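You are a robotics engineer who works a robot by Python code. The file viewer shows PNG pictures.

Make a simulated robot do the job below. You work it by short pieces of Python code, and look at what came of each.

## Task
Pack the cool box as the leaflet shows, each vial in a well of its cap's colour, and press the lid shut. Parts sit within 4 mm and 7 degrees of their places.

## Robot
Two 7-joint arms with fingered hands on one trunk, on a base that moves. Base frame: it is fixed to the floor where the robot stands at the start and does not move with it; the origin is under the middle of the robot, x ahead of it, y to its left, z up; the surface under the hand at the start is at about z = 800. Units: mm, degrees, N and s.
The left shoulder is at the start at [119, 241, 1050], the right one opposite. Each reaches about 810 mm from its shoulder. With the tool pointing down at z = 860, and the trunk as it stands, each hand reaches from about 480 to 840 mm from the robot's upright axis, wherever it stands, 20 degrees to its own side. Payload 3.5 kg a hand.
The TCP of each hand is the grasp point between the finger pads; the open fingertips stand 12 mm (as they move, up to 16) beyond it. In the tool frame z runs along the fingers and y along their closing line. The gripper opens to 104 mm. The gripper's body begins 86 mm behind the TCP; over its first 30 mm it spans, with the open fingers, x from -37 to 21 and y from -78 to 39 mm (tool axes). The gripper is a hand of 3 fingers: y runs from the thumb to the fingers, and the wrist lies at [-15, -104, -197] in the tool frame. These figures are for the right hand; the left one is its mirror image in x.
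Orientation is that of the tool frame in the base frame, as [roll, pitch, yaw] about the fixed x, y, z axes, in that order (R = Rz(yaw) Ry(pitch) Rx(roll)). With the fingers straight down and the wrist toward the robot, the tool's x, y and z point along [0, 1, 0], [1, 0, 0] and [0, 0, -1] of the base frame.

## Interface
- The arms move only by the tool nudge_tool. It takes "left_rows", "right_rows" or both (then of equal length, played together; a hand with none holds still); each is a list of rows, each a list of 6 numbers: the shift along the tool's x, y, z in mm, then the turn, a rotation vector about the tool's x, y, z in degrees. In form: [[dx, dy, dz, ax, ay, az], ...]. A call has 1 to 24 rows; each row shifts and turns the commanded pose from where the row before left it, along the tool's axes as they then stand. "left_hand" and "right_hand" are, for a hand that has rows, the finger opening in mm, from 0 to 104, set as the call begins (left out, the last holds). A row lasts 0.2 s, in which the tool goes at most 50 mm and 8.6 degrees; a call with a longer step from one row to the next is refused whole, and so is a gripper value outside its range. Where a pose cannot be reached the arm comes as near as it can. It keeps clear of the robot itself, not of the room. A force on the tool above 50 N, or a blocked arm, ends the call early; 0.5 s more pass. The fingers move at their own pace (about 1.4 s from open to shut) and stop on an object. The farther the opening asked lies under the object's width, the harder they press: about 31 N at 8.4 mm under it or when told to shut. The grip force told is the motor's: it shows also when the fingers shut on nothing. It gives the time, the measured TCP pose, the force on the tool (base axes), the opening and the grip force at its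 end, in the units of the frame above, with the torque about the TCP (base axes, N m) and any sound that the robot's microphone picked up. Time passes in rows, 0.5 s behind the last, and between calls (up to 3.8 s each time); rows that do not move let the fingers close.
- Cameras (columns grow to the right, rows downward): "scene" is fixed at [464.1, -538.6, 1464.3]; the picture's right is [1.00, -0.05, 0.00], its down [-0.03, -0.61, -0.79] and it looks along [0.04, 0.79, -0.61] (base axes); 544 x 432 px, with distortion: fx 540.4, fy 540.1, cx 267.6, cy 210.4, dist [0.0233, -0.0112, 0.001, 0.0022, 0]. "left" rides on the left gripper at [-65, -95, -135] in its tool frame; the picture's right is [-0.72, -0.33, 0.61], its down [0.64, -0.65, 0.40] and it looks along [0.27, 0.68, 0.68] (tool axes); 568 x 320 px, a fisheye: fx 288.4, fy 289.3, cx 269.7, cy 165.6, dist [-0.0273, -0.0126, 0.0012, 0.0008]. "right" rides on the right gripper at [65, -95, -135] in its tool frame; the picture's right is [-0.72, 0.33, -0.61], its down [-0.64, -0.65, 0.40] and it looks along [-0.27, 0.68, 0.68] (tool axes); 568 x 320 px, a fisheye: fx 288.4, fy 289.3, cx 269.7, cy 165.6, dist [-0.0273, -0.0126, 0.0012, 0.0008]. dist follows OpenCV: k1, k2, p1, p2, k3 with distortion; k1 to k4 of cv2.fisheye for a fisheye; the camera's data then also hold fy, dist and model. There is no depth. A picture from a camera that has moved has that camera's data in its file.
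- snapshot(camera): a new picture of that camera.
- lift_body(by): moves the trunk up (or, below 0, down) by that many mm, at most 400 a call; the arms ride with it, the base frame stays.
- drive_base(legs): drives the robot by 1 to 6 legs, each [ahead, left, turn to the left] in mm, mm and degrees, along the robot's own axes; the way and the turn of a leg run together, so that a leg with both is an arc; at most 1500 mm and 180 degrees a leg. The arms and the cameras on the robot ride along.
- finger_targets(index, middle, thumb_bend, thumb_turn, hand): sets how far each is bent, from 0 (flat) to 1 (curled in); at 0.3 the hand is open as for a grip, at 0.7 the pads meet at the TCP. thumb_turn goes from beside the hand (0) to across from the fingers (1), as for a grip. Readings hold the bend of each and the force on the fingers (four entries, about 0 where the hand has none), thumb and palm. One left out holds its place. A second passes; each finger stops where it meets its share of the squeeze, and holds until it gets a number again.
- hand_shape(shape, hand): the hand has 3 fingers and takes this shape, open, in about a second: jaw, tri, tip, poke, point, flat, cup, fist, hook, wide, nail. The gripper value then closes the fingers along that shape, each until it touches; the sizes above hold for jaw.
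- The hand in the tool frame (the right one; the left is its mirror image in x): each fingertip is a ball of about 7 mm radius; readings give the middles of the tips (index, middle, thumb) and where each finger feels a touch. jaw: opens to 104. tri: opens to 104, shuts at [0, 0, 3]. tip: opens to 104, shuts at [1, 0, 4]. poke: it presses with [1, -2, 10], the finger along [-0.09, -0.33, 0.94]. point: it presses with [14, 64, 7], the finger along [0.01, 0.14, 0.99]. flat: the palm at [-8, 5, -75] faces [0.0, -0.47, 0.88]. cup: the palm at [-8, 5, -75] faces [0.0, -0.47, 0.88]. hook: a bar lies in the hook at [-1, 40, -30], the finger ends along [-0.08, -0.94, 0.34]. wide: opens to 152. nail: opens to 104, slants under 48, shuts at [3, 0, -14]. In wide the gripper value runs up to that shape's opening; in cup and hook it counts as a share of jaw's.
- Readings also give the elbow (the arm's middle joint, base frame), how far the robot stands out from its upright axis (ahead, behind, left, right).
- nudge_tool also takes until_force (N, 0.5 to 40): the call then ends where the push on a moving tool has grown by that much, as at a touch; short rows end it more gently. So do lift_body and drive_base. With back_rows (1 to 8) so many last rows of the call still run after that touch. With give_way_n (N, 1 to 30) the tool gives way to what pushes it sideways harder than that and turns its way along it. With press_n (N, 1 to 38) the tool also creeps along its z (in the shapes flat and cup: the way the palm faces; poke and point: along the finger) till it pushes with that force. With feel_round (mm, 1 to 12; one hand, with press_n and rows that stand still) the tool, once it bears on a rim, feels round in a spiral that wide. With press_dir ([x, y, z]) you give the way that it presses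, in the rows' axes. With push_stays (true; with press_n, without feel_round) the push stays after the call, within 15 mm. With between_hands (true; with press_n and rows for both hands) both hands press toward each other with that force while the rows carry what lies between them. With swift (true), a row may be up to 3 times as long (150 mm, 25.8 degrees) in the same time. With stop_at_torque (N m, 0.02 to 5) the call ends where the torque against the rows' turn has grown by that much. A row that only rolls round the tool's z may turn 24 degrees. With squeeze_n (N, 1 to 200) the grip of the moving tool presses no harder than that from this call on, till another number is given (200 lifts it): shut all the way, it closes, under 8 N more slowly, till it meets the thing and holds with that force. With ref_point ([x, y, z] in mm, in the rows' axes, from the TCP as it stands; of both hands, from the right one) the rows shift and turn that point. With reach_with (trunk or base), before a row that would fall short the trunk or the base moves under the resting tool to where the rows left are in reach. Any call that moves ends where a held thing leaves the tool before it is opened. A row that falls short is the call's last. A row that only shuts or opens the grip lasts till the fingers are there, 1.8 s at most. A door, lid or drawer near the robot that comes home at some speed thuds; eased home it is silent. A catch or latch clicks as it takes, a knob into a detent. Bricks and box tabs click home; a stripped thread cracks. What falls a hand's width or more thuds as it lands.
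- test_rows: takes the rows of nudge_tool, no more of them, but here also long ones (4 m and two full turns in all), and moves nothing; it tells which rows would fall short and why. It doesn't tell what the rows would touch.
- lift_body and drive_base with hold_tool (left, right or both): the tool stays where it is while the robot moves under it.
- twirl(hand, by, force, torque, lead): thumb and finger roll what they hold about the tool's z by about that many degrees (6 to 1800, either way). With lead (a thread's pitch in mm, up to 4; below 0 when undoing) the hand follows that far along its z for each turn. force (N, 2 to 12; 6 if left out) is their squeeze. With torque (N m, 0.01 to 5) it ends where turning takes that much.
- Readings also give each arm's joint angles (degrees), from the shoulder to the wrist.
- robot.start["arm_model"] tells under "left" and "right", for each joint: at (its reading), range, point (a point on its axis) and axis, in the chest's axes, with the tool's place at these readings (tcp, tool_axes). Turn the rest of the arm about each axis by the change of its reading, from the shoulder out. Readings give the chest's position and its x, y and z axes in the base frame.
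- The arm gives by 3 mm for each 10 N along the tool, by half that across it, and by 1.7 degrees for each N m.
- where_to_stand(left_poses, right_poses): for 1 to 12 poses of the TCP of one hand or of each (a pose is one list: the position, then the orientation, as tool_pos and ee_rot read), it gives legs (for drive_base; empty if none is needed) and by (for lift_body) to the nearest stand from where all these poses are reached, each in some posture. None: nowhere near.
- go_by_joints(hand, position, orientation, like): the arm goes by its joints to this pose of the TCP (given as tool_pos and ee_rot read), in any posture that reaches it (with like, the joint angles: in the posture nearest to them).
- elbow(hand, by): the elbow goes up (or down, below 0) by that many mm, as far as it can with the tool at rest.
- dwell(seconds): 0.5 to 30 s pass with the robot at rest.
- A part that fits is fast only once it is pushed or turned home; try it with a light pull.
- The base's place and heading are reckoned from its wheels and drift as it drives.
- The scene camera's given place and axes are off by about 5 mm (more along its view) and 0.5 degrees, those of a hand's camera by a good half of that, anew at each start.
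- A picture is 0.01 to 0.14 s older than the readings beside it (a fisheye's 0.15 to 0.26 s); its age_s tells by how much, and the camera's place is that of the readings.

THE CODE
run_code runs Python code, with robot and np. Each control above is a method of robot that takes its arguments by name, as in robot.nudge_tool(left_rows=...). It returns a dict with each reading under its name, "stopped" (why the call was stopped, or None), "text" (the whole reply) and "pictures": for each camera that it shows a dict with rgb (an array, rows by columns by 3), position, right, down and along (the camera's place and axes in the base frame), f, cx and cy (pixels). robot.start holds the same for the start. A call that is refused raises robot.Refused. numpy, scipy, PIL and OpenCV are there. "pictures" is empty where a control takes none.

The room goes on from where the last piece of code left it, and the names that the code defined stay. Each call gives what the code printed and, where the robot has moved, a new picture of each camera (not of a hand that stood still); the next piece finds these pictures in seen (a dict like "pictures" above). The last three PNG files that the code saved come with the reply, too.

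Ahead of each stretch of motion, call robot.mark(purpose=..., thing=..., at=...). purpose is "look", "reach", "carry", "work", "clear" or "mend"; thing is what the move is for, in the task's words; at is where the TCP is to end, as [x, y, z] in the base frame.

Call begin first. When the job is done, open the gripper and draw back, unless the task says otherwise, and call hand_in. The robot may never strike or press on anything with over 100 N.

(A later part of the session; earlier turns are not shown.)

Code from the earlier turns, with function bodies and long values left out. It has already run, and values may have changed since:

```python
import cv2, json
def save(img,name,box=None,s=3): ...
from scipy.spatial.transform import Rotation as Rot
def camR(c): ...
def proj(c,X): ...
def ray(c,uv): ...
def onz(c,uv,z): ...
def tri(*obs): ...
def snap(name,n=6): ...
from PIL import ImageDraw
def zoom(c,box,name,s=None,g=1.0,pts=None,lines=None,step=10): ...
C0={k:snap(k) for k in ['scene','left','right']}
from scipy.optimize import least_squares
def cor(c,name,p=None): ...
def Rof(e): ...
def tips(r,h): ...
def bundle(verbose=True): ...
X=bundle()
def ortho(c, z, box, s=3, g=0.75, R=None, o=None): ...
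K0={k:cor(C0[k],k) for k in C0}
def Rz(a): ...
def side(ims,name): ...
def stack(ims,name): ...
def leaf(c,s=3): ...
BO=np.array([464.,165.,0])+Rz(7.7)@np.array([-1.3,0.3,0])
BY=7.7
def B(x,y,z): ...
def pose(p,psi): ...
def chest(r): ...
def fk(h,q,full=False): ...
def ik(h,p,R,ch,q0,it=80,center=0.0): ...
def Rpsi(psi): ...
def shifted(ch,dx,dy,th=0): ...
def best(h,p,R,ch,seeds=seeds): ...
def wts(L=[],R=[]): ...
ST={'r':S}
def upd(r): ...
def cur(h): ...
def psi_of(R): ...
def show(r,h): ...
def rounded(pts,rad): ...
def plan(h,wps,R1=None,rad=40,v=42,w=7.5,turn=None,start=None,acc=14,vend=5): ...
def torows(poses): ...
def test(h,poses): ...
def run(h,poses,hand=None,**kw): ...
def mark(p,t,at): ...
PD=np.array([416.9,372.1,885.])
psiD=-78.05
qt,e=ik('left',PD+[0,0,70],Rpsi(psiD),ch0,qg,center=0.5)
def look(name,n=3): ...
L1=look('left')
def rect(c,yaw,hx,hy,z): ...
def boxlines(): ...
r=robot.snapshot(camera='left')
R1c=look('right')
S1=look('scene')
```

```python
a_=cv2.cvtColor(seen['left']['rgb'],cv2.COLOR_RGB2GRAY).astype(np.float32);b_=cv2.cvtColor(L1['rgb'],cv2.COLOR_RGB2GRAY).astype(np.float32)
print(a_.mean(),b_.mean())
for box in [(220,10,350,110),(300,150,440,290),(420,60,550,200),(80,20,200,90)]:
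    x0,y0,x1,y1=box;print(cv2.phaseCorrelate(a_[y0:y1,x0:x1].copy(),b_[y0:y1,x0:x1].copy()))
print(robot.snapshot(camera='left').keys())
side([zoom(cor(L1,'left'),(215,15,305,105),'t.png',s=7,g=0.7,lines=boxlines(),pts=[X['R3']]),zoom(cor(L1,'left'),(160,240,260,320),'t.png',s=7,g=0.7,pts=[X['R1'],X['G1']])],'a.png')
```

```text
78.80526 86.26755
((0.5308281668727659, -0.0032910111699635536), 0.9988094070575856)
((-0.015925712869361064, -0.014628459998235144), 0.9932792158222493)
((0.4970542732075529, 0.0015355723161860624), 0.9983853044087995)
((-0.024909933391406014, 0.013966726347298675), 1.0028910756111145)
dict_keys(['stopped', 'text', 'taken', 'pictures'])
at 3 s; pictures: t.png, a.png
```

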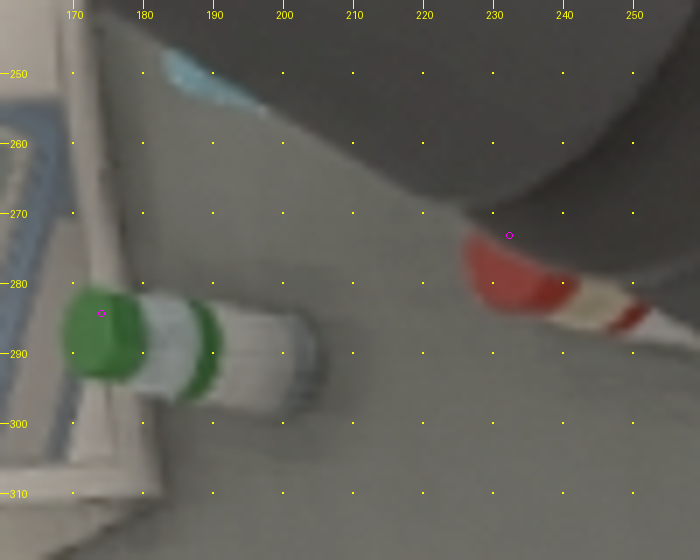

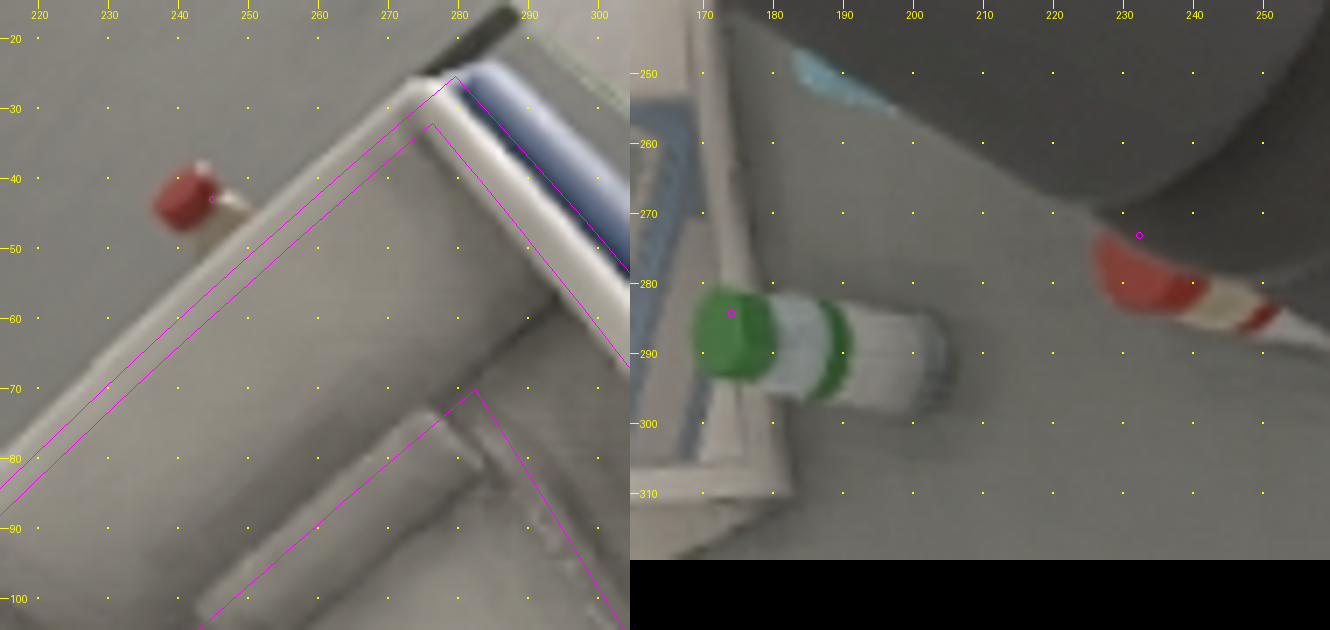

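```python
r=upd(robot.dwell(seconds=0.5));show(r,'left')
L1=look('left');print(L1['position'])
side([zoom(cor(L1,'left'),(215,15,305,105),'t.png',s=7,g=0.7,lines=boxlines(),pts=[X['R3']]),zoom(cor(L1,'left'),(160,240,260,320),'t.png',s=7,g=0.7,pts=[X['R1'],X['G1']])],'a.png')
zoom(cor(L1,'left'),(190,10,450,320),'t.png',g=0.7,lines=boxlines()+rect(PD,11.95,73.5,13.3,885),pts=[X[k] for k in ['R1','G1','R3']])
```

```text
t=3.1 stop=None left p=[417.9 371.5 955.1] psi=-77.7 rot=[-179.8, 0.0, 12.3] F=[0.4, -0.4, 0.2] T=[0.01, -0.01, -0.01] w=103.8 gf=0.1
   tips [[-5.9, 57.9, 2.9], [10.9, 58.5, 3.2], [0.5, -59.7, 1.7]] ff [0.0, 0.1, 0.0, 0.0, 0.0, 0.0] q [57.2, 86.0, -19.6, 107.8, 124.1, -89.7, -51.4] elbow [158.8, 541.5, 1050.2] chest [98.8, -0.5, 1058.6] base [0.0, -0.7, 0.0]
[ 336.3  449.9 1089.9]
at 3 s; pictures: scene, left, a.png, t.png
```

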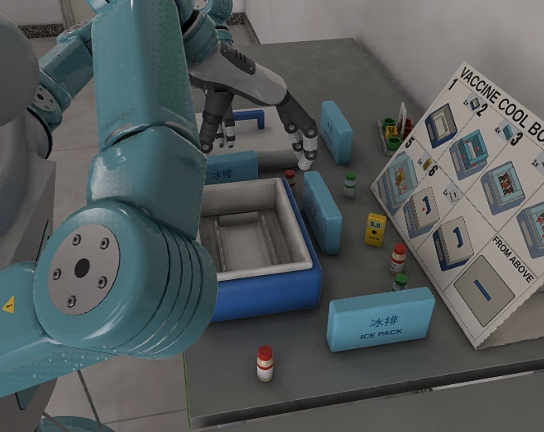

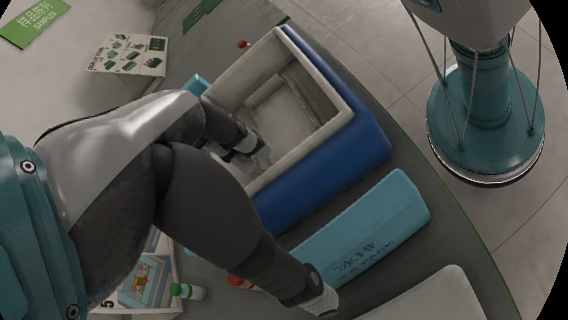

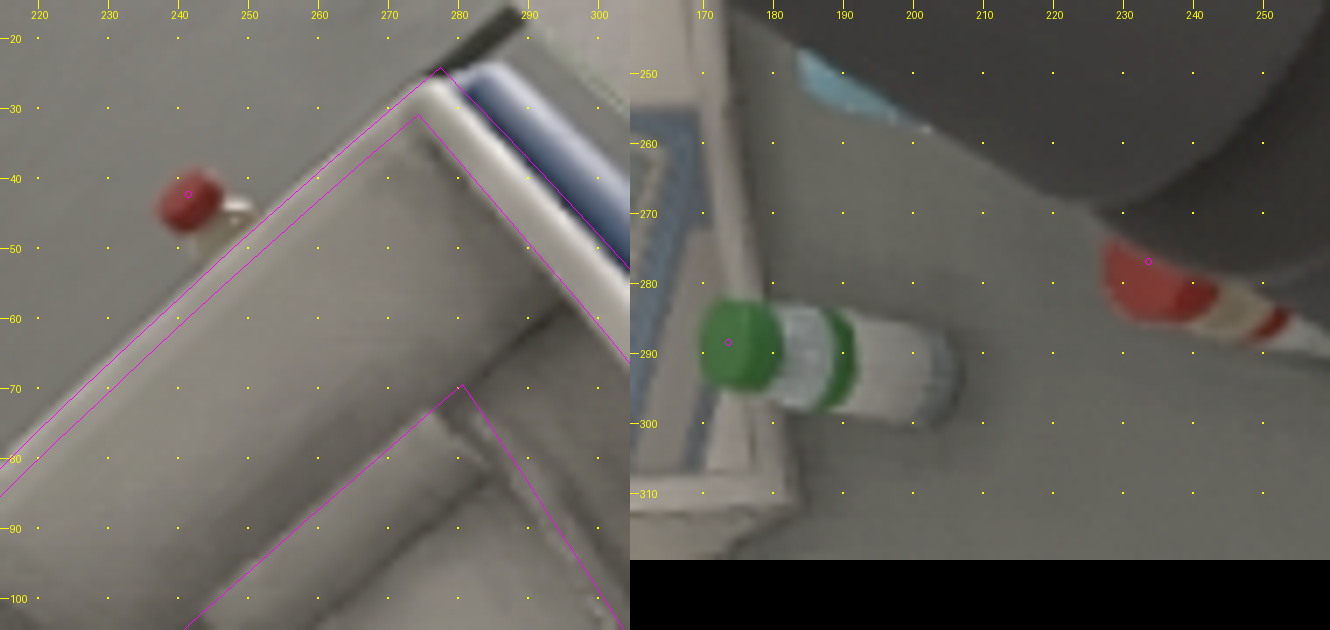

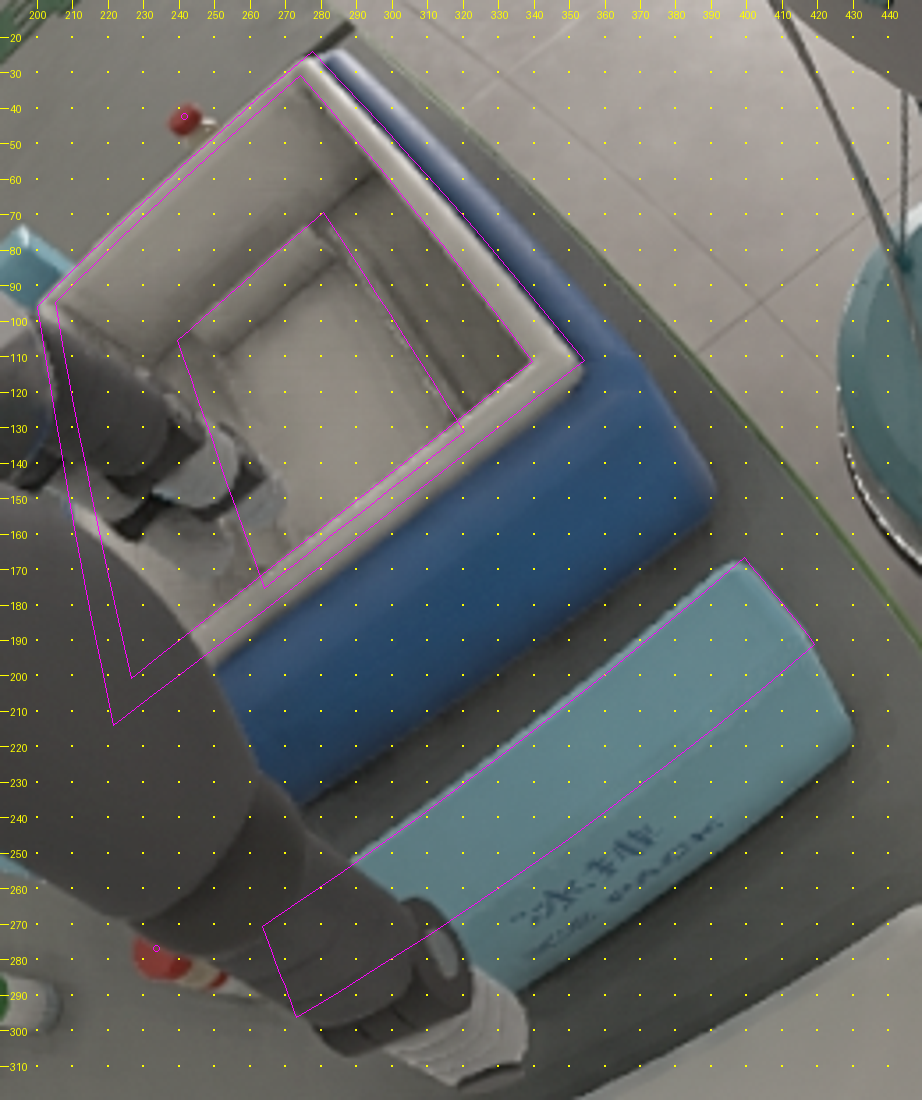

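```python
g=PD+[0.3,0,-1.5]
r=run('left',plan('left',[g],Rpsi(psiD),v=16,acc=6,vend=3),hand=52)
print(tips(r,'left'))
r=run('left',[[0,0,0,0,0,0]],hand=0,squeeze_n=22)
print(tips(r,'left'))
```

```text
t=5.0 stop=None left p=[415.7 371.4 881.6] psi=-78.3 rot=[179.9, -0.1, 11.7] F=[0.4, 0.3, 0.4] T=[0.01, -0.06, 0.04] w=51.5 gf=0.0
   tips [[-6.5, 32.9, 4.2], [11.5, 32.8, 3.9], [-0.6, -34.9, 2.7]] ff [0.0, 0.0, 0.1, 0.1, 0.0, 0.1] q [47.3, 93.4, -28.3, 111.1, 126.4, -73.3, -63.2] elbow [138.9, 545.8, 1069.9] chest [98.8, -0.6, 1058.6] base [0.0, -0.7, 0.0]
   >> left joints allow a turn about the tool's z of: [140.0, -60.0]
[[416.  337.9 877.4]
 [433.6 341.6 877.8]
 [408.  405.4 878.8]]
t=7.3 stop=None left p=[416.7 371.1 883.1] psi=-78.2 rot=[179.7, -0.1, 11.8] F=[0.2, 0.8, 1.3] T=[-0.05, -0.01, -0.05] w=13.5 gf=22.4
   tips [[-5.5, -8.8, -2.4], [12.1, 17.9, 5.5], [-2.6, -19.2, 2.5]] ff [1.6, 15.5, 0.1, 0.2, 16.1, 0.0] q [47.3, 93.3, -28.3, 110.9, 126.4, -73.3, -63.3] elbow [140.2, 541.7, 1072.4] chest [98.9, -0.5, 1058.6] base [0.0, -0.7, 0.0]
   >> left joints allow a turn about the tool's z of: [140.0, -60.0]
[[409.5 378.6 885.4]
 [432.2 356.  877.7]
 [410.2 389.4 880.5]]
at 7 s; pictures: scene, left
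```

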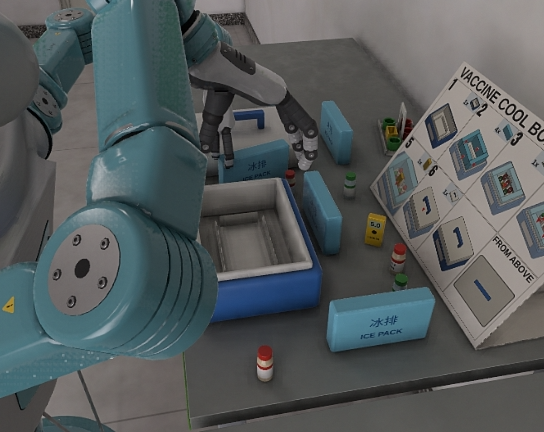

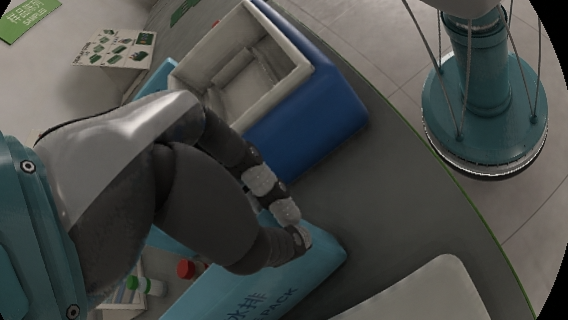

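```python
L2=look('left');S2=look('scene');R2c=look('right')
zoom(cor(L2,'left'),(120,130,400,320),'a.png',g=0.7,lines=rect(PD,11.95,73.5,13.3,885)+rect(PD,11.95,73.5,13.3,801),pts=tips(ST['r'],'left'))
zoom(cor(S2,'scene'),(190,110,310,200),'b.png',g=0.7,lines=rect(PD,11.95,73.5,13.3,885),pts=tips(ST['r'],'left'))
print(ST['r']['text'])
```

```text
clock: 7.3
left_tool_pos: [416.7, 371.1, 883.1]
left_ee_rot: [179.7, -0.1, 11.8]
left_wrist_force: [0.2, 0.8, 1.3]
left_mean force: [0.12, -0.15, 0.18]
left_ft_torque: [-0.05, -0.01, -0.05]
left_grip_width: 13.5
left_finger_force: 22.4
left_shape: jaw
left_bend: [0.75, 0.61, 0.59, 1.0]
left_finger forces: [1.6, 15.5, 0.1, 0.2, 16.1, 0.0]
left_fingertips: [[-5.5, -8.8, -2.4], [12.1, 17.9, 5.5], [-2.6, -19.2, 2.5]]
left_touch: [[-1.0, -10.2, 0.5], [11.1, 14.1, 5.0], [-2.6, -13.6, 2.3]]
left_joint angles: [47.3, 93.3, -28.3, 110.9, 126.4, -73.3, -63.3]
left_elbow: [140.2, 541.7, 1072.4]
right_tool_pos: [471.9, -13.3, 1126.1]
right_ee_rot: [-180.0, 0.0, 90.0]
right_wrist_force: [0.4, -0.5, -0.1]
right_mean force: [0.1, -0.1, 0.16]
right_ft_torque: [0.0, -0.02, 0.0]
right_grip_width: 103.7
right_finger_force: 0.1
right_shape: jaw
right_bend: [0.3, 0.3, 0.3, 0.97]
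right_finger forces: [0.0, 0.0, 0.0, 0.1, 0.0, 0.0]
right_fingertips: [[5.7, 58.2, 2.2], [-11.3, 58.8, 3.9], [0.1, -59.1, 2.3]]
right_joint angles: [131.7, 11.6, -64.0, 97.6, -98.7, 114.6, -98.4]
right_elbow: [383.8, -276.9, 1196.3]
left joints allow a turn about the tool's z of: [140.0, -60.0]
trunk travel left (down, up): [-153.0, 601.0]
robot x, y, heading: [0.0, -0.7, 0.0]
stands out: [549.0, 240.0, 603.0, 340.0]
chest position: [98.9, -0.5, 1058.6]
chest axes: [[0.9615, 0.0, -0.2747], [0.0, 1.0, 0.0], [0.2747, 0.0, 0.9615]]
at 7 s; pictures: a.png, b.png
```

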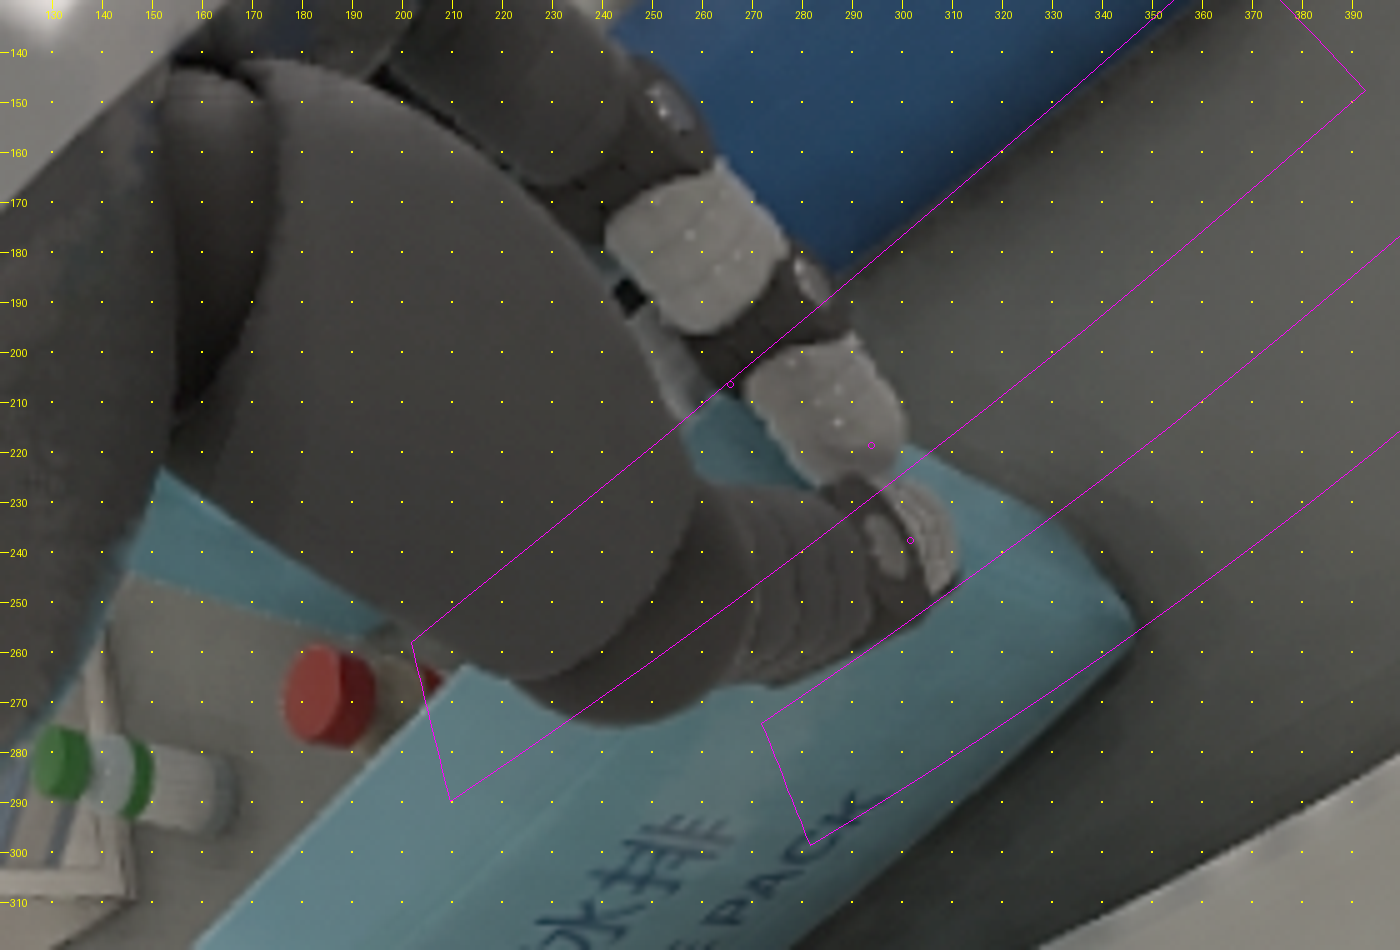

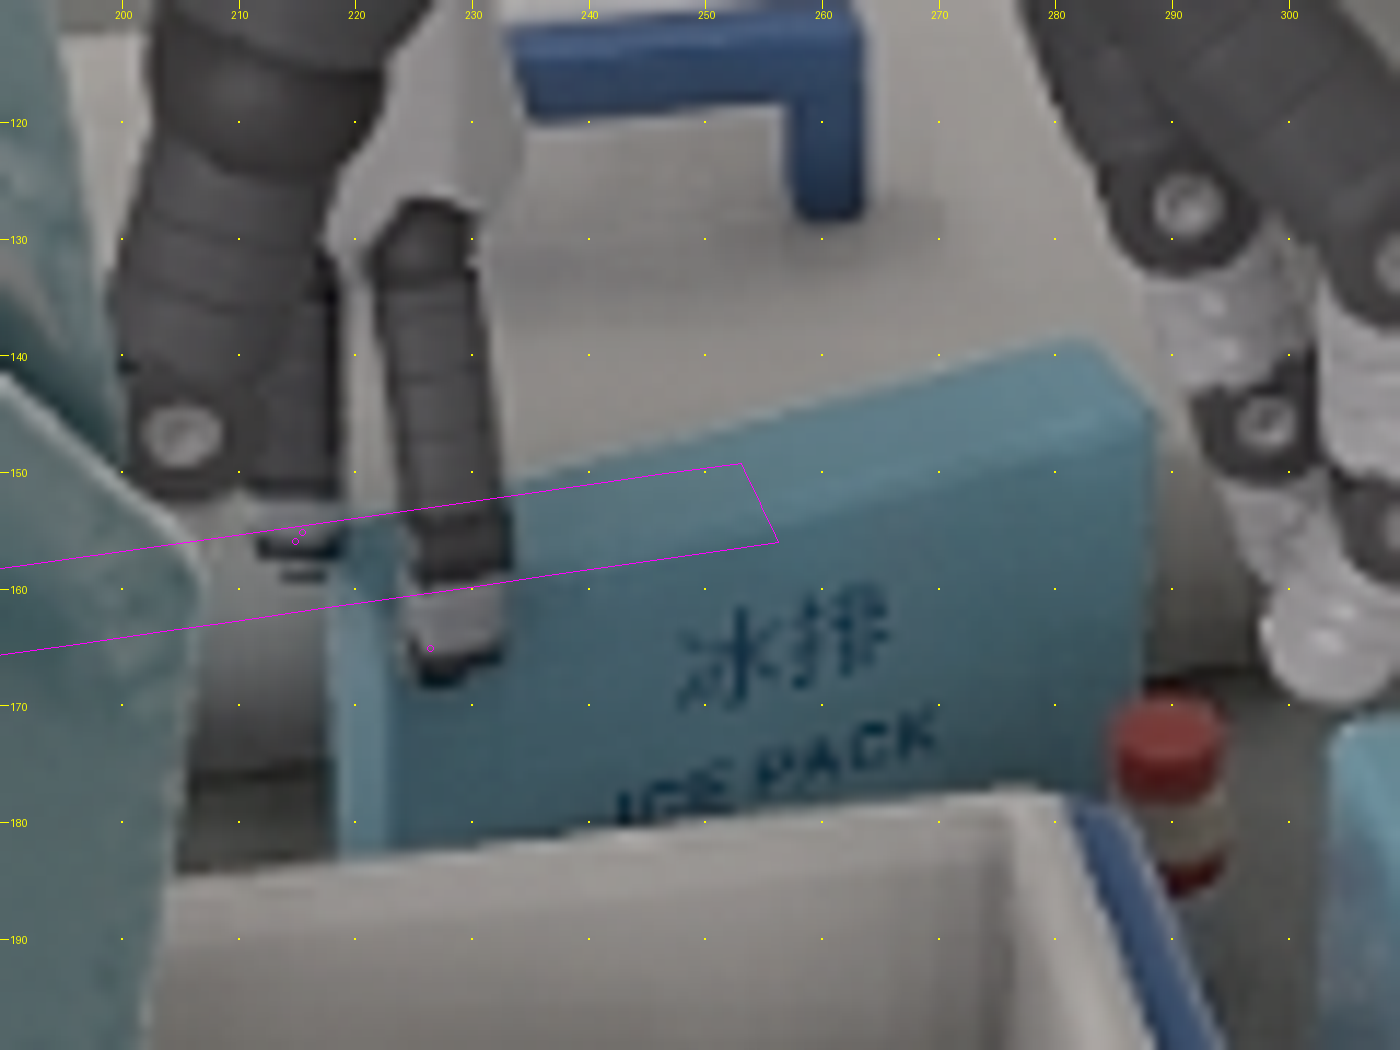

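```python
cs=cor(S2,'scene');cl=cor(L2,'left');cr=cor(R2c,'right')
print('top scene',[onz(cs,p,885) for p in [(217.3,154.7),(282.5,138.3),(289,145),(223,162.3)]])
print('bottom left',[onz(cl,p,801) for p in [(347,256),(279,319)]])
print('top left',[onz(cl,p,885) for p in [(212,262),(158,319),(280,270),(235,319)]])
def packlines(c,yaw,z0=801,z1=885):
    a=rect(c,yaw,73.5,13.3,z0);b=rect(c,yaw,73.5,13.3,z1)
    return a+b+[(a[i][0],b[i][0]) for i in range(4)]
pts=np.array([onz(cs,p,885) for p in [(217.3,154.7),(282.5,138.3),(289,145),(223,162.3)]])
c=pts.mean(0);d=pts[1]+pts[2]-pts[0]-pts[3];yaw=np.degrees(np.arctan2(d[1],d[0]));print(c,yaw,np.linalg.norm(d)/2)
zoom(cl,(120,130,400,320),'a.png',g=0.7,lines=packlines(c,yaw))
zoom(cs,(190,110,310,200),'b.png',g=0.7,lines=packlines(c,yaw))
zoom(cr,(0,0,100,140),'c.png',g=0.7,lines=packlines(c,yaw))
```

```text
top scene [array([414.3, 383.6, 885. ]), array([548.9, 440. , 885. ]), array([560. , 412.4, 885. ]), array([425.9, 355. , 885. ])]
bottom left [array([415.7, 385.6, 801. ]), array([493.1, 418.4, 801. ])]
top left [array([480.8, 381. , 885. ]), array([557.4, 411.9, 885. ]), array([425.9, 404.3, 885. ]), array([465.6, 425.1, 885. ])]
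[487.3 397.8 885. ] 22.968012023203478 145.91189548713808
at 7 s; pictures: a.png, b.png, c.png
```

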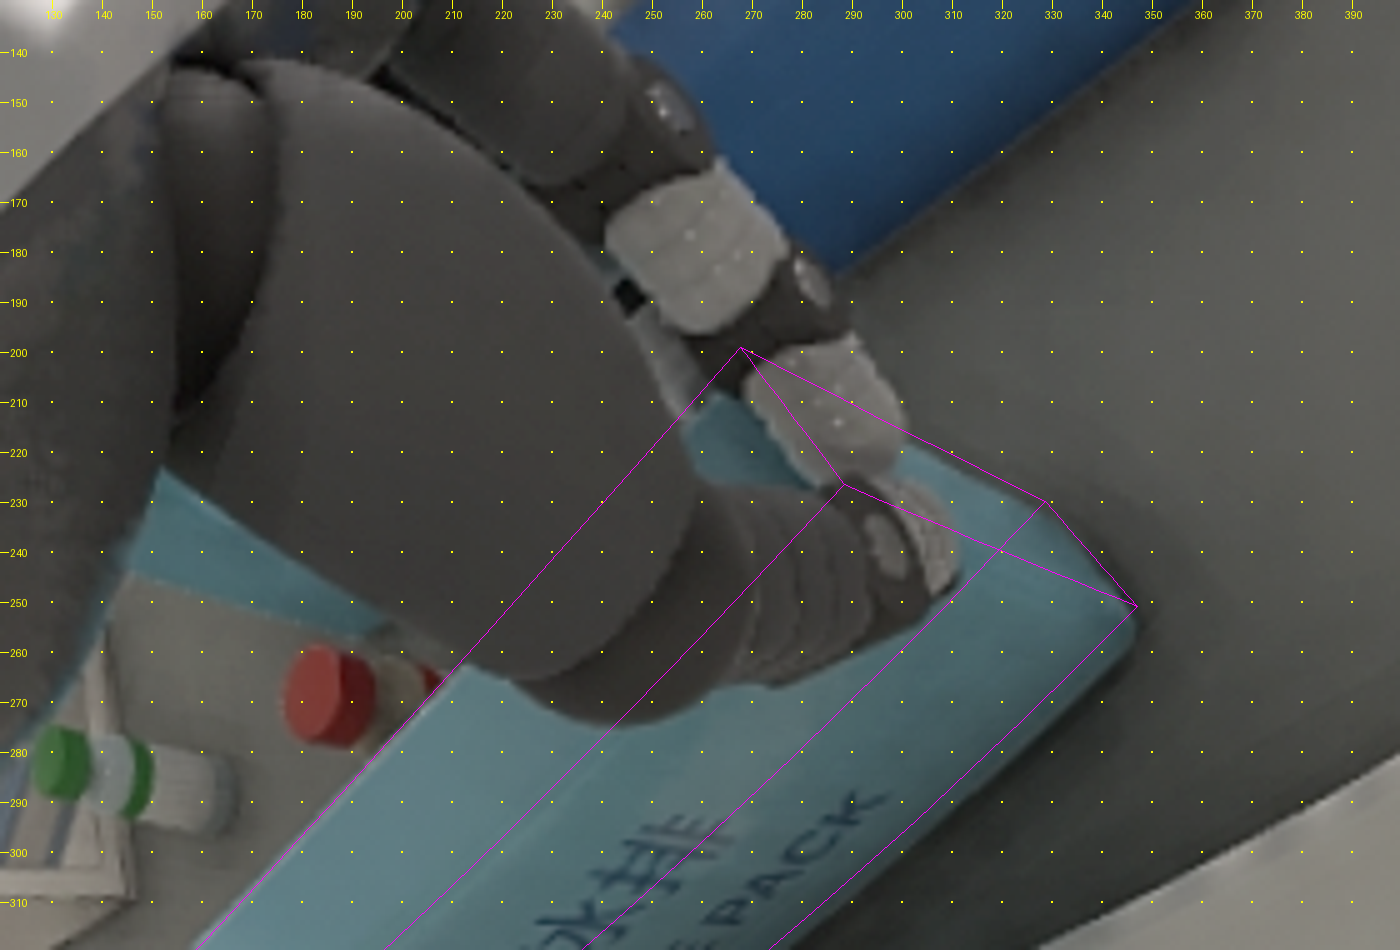

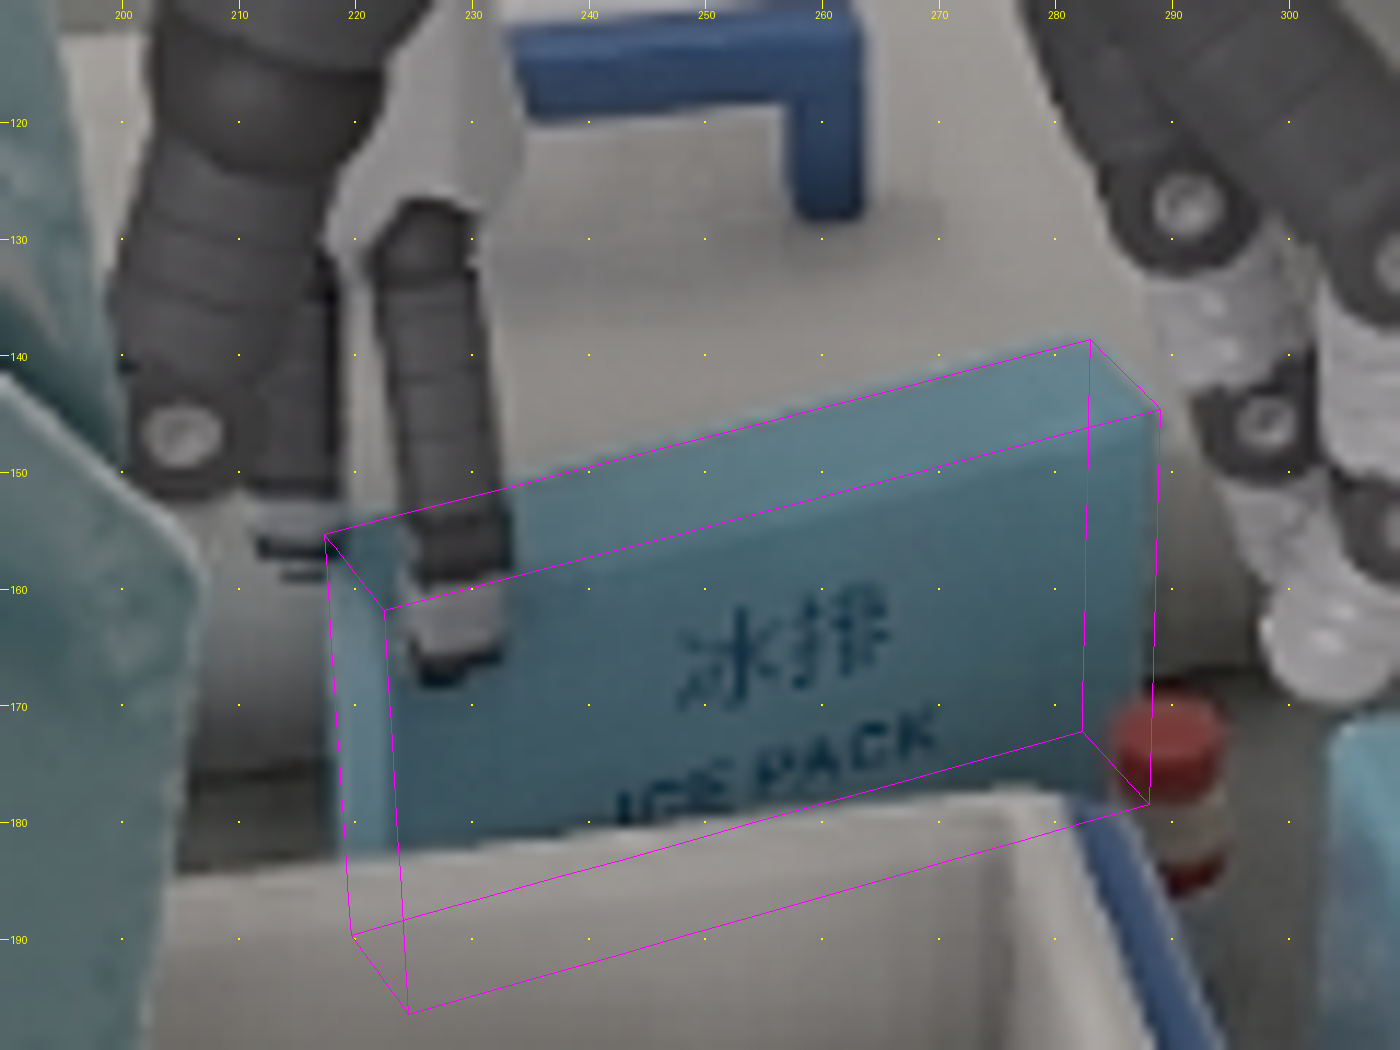

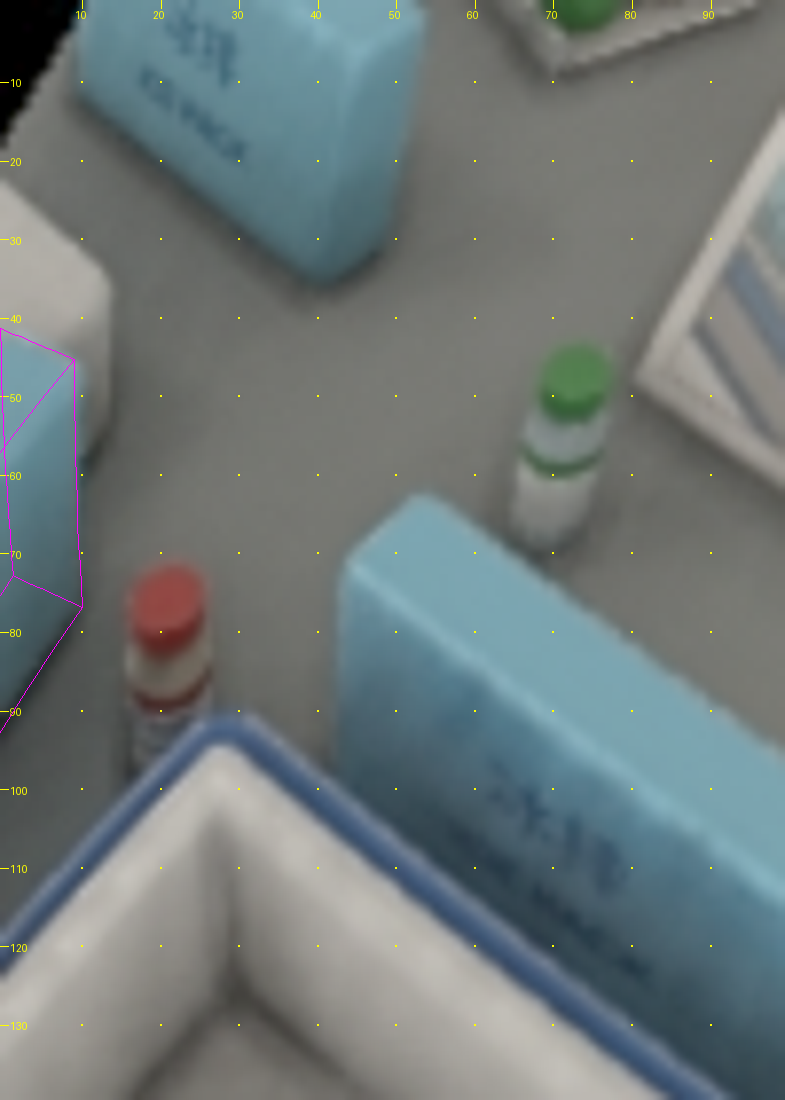

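```python
PD2=np.array([487.0,398.3,885.]);psiD2=23-90
g=PD2+[0,0,-8]
mark('mend','ice pack',g)
poses=plan('left',[g],Rpsi(psiD2),v=20,acc=8,vend=3)
r=run('left',[[0]*6]*3+torows(poses)+[[0]*6],hand=54,squeeze_n=200)
print(tips(r,'left'))
L3=look('left');S3=look('scene')
zoom(cor(L3,'left'),(120,100,440,320),'a.png',g=0.7,lines=packlines(PD2,23))
zoom(cor(S3,'scene'),(190,110,310,200),'b.png',g=0.7,lines=packlines(PD2,23),pts=tips(r,'left'))
```

```text
t=10.6 stop=None left p=[488.1 400.5 876.1] psi=-67.4 rot=[-179.8, 0.3, 22.6] F=[0.1, -0.8, 0.9] T=[-0.02, 0.01, -0.03] w=54.1 gf=0.0
   tips [[-5.4, 34.1, 3.5], [11.2, 33.5, 4.1], [0.4, -35.1, 2.9]] ff [0.0, 0.0, 0.0, 0.0, 0.1, 0.0] q [55.8, 76.2, -26.2, 95.7, 110.5, -83.4, -52.9] elbow [193.0, 529.4, 1003.5] chest [98.8, -0.5, 1058.6] base [0.0, -0.7, 0.0]
   >> left joints allow a turn about the tool's z of: [130.0, -120.0]
[[496.2 366.9 872.5]
 [511.3 373.9 871.8]
 [475.  433.1 873.3]]
at 11 s; pictures: scene, left, a.png, b.png
```

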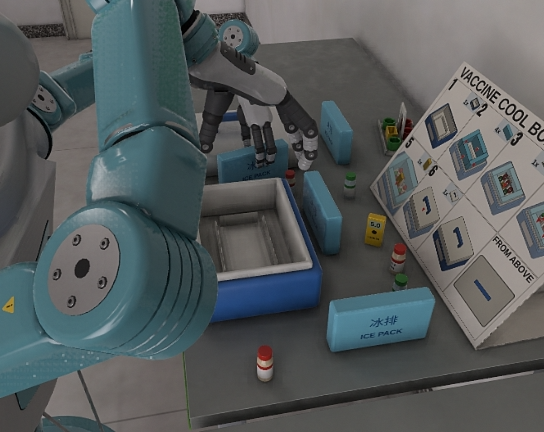

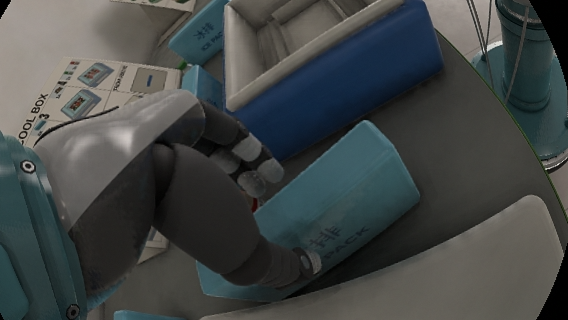

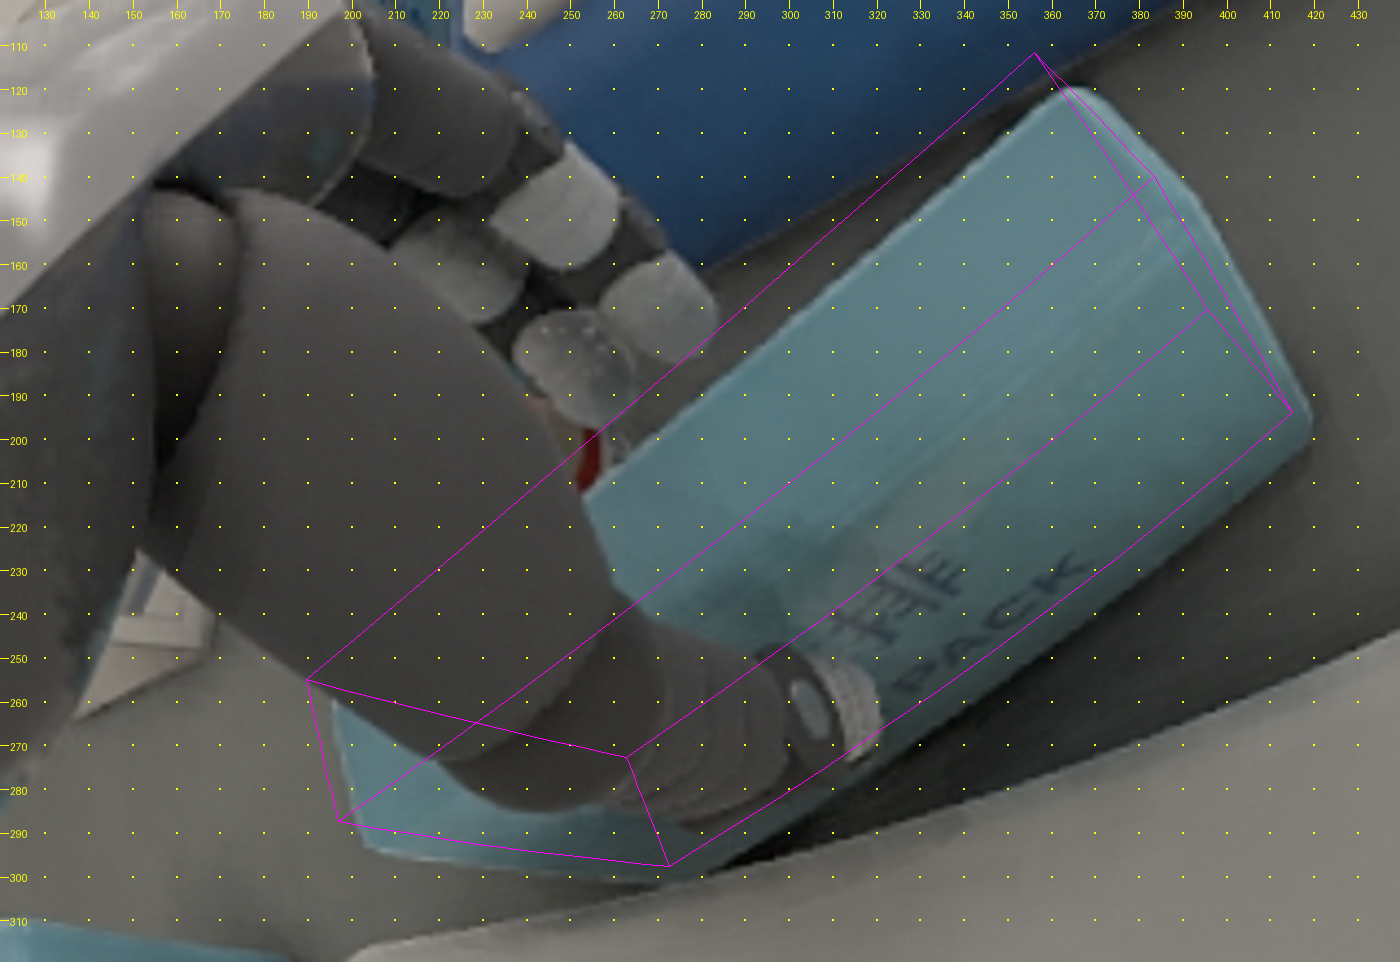

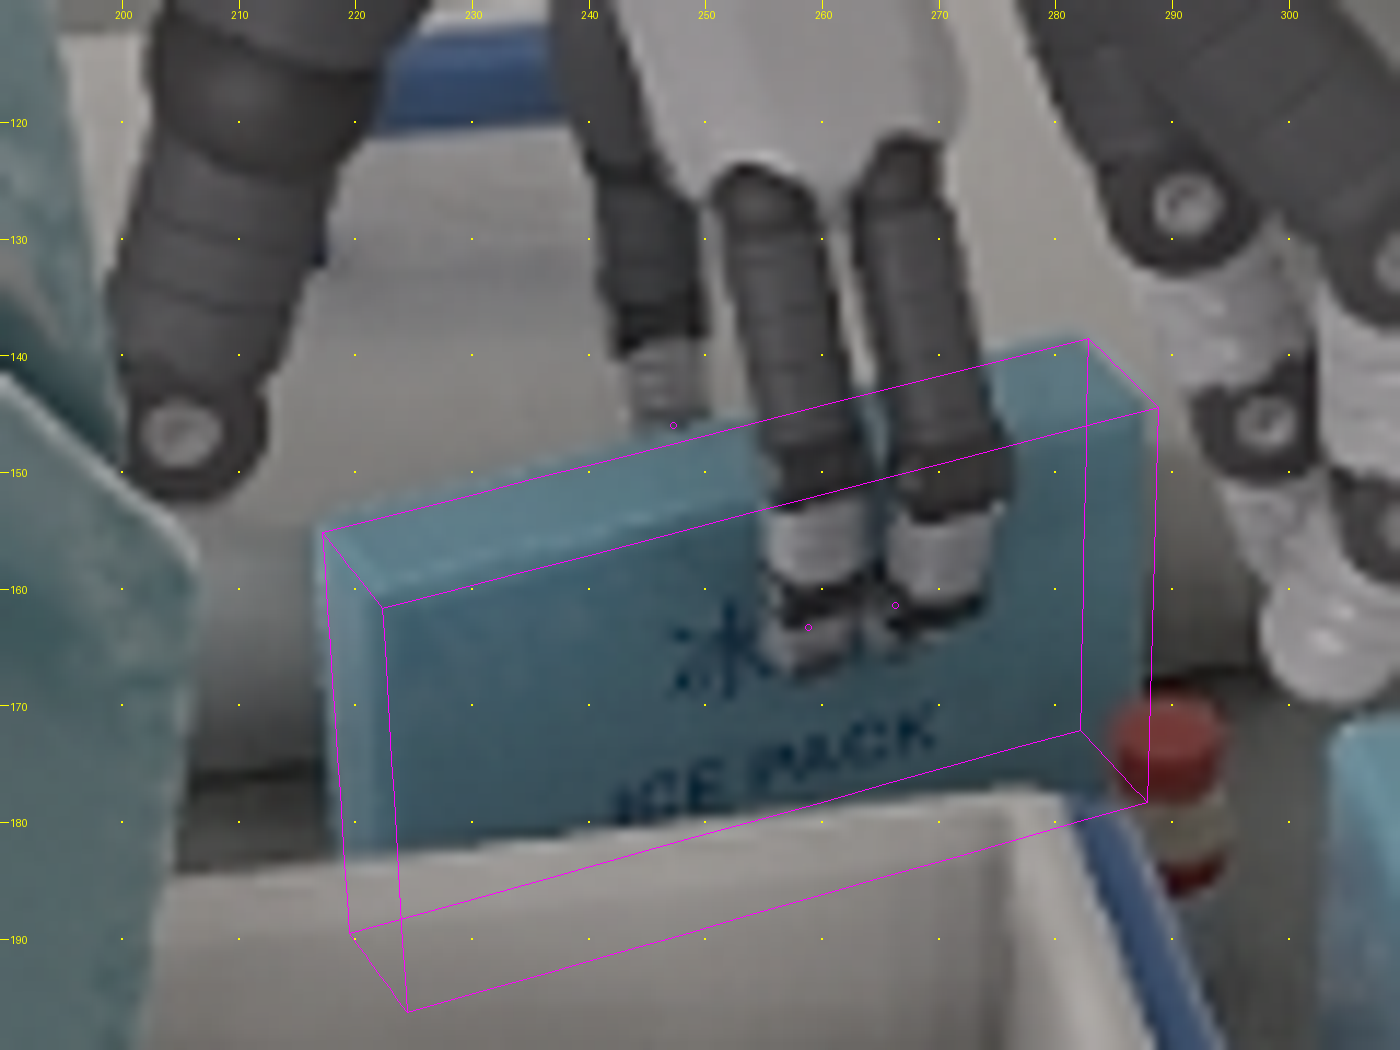

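```python
from scipy import ndimage
def rays(c,uv): return np.array([ray(c,p) for p in uv])
def sdf_box(Pl,half,r):
    q=np.abs(Pl)-(np.array(half)-r)
    return np.linalg.norm(np.maximum(q,0),axis=-1)+np.minimum(q.max(-1),0)-r
def raydist(o,D,cen,R,half,r):
    ol=R.T@(o-cen);Dl=D@R;t0=-(Dl@ol);ext=np.linalg.norm(half)+5
    lo=t0-ext;hi=t0+ext
    for _ in range(28):
        m1=lo+(hi-lo)*0.382;m2=lo+(hi-lo)*0.618
        f1=sdf_box(ol+m1[:,None]*Dl,half,r);f2=sdf_box(ol+m2[:,None]*Dl,half,r)
        k=f1<f2;hi=np.where(k,m2,hi);lo=np.where(k,lo,m1)
    return sdf_box(ol+lo[:,None]*Dl,half,r)
def subcontour(m,thr,up=4):
    M=cv2.resize(m.astype(np.float32),None,fx=up,fy=up,interpolation=cv2.INTER_LINEAR)
    cs,_=cv2.findContours((M>thr).astype(np.uint8),cv2.RETR_LIST,cv2.CHAIN_APPROX_NONE)
    out=[(k[::2*up,0,:]+0.5)/up-0.5 for k in cs if len(k)>15*up]
    P_=np.vstack(out);H,W=m.shape
    return P_[(P_[:,0]>1)&(P_[:,0]<W-2)&(P_[:,1]>1)&(P_[:,1]<H-2)]
def cyan_edges(c):
    im=c['rgb'].astype(float);Rr,G,Bb=im[...,0],im[...,1],im[...,2]
    m=np.minimum(G-Rr,Bb-Rr)/(G+Rr+20); m=np.where(Bb>G*1.22+4,0,m)
    mx=ndimage.maximum_filter(m,5);mn=ndimage.minimum_filter(m,5)
    m2=m-np.maximum(0.5*(mx+np.maximum(mn,-0.02)),0.035); m2=np.where(mn>0.05,0.05,m2)
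    return subcontour(m2,0)
PH=np.array([73.5,13.5,42.]);PR=3.0
def fitbox(cams,cen,R,free,half=None,r=None,gates=(9,4,2),edges=cyan_edges,draw=None,prior=None):
    half=np.array(PH if half is None else half,float);r=PR if r is None else r
    E=[edges(c) for c in cams];D=[rays(c,e) for c,e in zip(cams,E)]
    x=np.zeros(9);names=['x','y','z','rx','ry','rz','hx','hy','hz'];ix=[names.index(f) for f in free]
    def model(x): return cen+R@x[:3]+np.array([0,0,x[8]]),R@Rot.from_rotvec(np.radians(x[3:6])).as_matrix(),half+x[6:]
    for gt in gates:
        m=model(x);sel=[np.abs(raydist(c['position'],d,*m,r))<gt for c,d in zip(cams,D)]
        def f(v):
            y=x.copy();y[ix]=v;m=model(y)
            return np.concatenate([raydist(c['position'],d[s],*m,r)*250/np.linalg.norm(c['position']-cen)*c['f']/288 for c,d,s in zip(cams,D,sel)]+[v*0.1])
        s=least_squares(f,x[ix],loss='soft_l1' if gt>3 else 'cauchy',f_scale=0.6,diff_step=None,x_scale=1.0,method='trf',jac=lambda v:np.stack([(f(v+0.05*e)-f(v-0.05*e))/0.1 for e in np.eye(len(v))],1))
        x[ix]=s.x
    m=model(x);print('fit',m[0],'rpy',Rot.from_matrix(m[1]).as_euler('xyz',degrees=True),'half',m[2],'n',[int(s.sum()) for s in sel],'med',np.median(np.abs(f(x[ix]))).round(2))
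    if draw:
        ims=[]
        for c,e,s in zip(cams,E,sel):
            ln=cubelines(*m);q=proj(c,np.array([l[0] for l in ln]));H,W=c['rgb'].shape[:2]
            box=(int(max(0,q[:,0].min()-15)),int(max(0,q[:,1].min()-15)),int(min(W,q[:,0].max()+15)),int(min(H,q[:,1].max()+15)))
            sc=min(1400/len(cams)/(box[2]-box[0]),900/(box[3]-box[1]))
            im=zoom(c,box,'/tmp/t.png',s=sc,g=0.7,lines=ln,step=20);d=ImageDraw.Draw(im)
            for p in e[s]:
                X_,Y_=(p[0]-box[0]+.5)*sc,(p[1]-box[1]+.5)*sc;d.ellipse([X_-1,Y_-1,X_+1,Y_+1],fill=(255,0,0))
            ims.append(im)
        side(ims,draw)
    return m
def cubelines(cen,R,half):
    V=lambda a,b,c:cen+R@(np.array([a,b,c])*half);L=[]
    for a in(-1,1):
        for b in(-1,1): L+=[(V(-1,a,b),V(1,a,b)),(V(a,1,b),V(a,-1,b)),(V(a,b,1),V(a,b,-1)),(V(1,a,b),V(-1,a,b))]
    return L
m=fitbox([K0['left'],K0['right'],K0['scene']],np.array([603.8,243.9,843]),Rz(99.2),['x','y','rz','hx','hy','hz'],gates=(4,2.5,2),draw='a.png')
m=fitbox([K0['left'],cor(L1,'left'),K0['scene']],np.array([416.9,372.1,843]),Rz(12),['x','y','rz','hx','hy','hz'],gates=(4,2.5,2),draw='b.png')
m=fitbox([cor(L3,'left'),cor(S3,'scene')],np.array([485,403,843]),Rz(23),['x','y','rz','hx','hy','hz'],gates=(6,3,2),draw='c.png')
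```

```text
fit [604.8 243.9 842.9] rpy [ 0.   0.  98.9] half [74.7 13.9 41.9] n [82, 107, 91] med 0.18
fit [417.6 371.1 842.9] rpy [ 0.   0.  12.6] half [74.1 15.3 41.9] n [133, 149, 35] med 0.26
fit [482.7 402.5 842.6] rpy [ 0.   0.  22.7] half [73.9 14.6 41.6] n [280, 45] med 0.31
at 11 s; pictures: b.png, t.png, c.png
```

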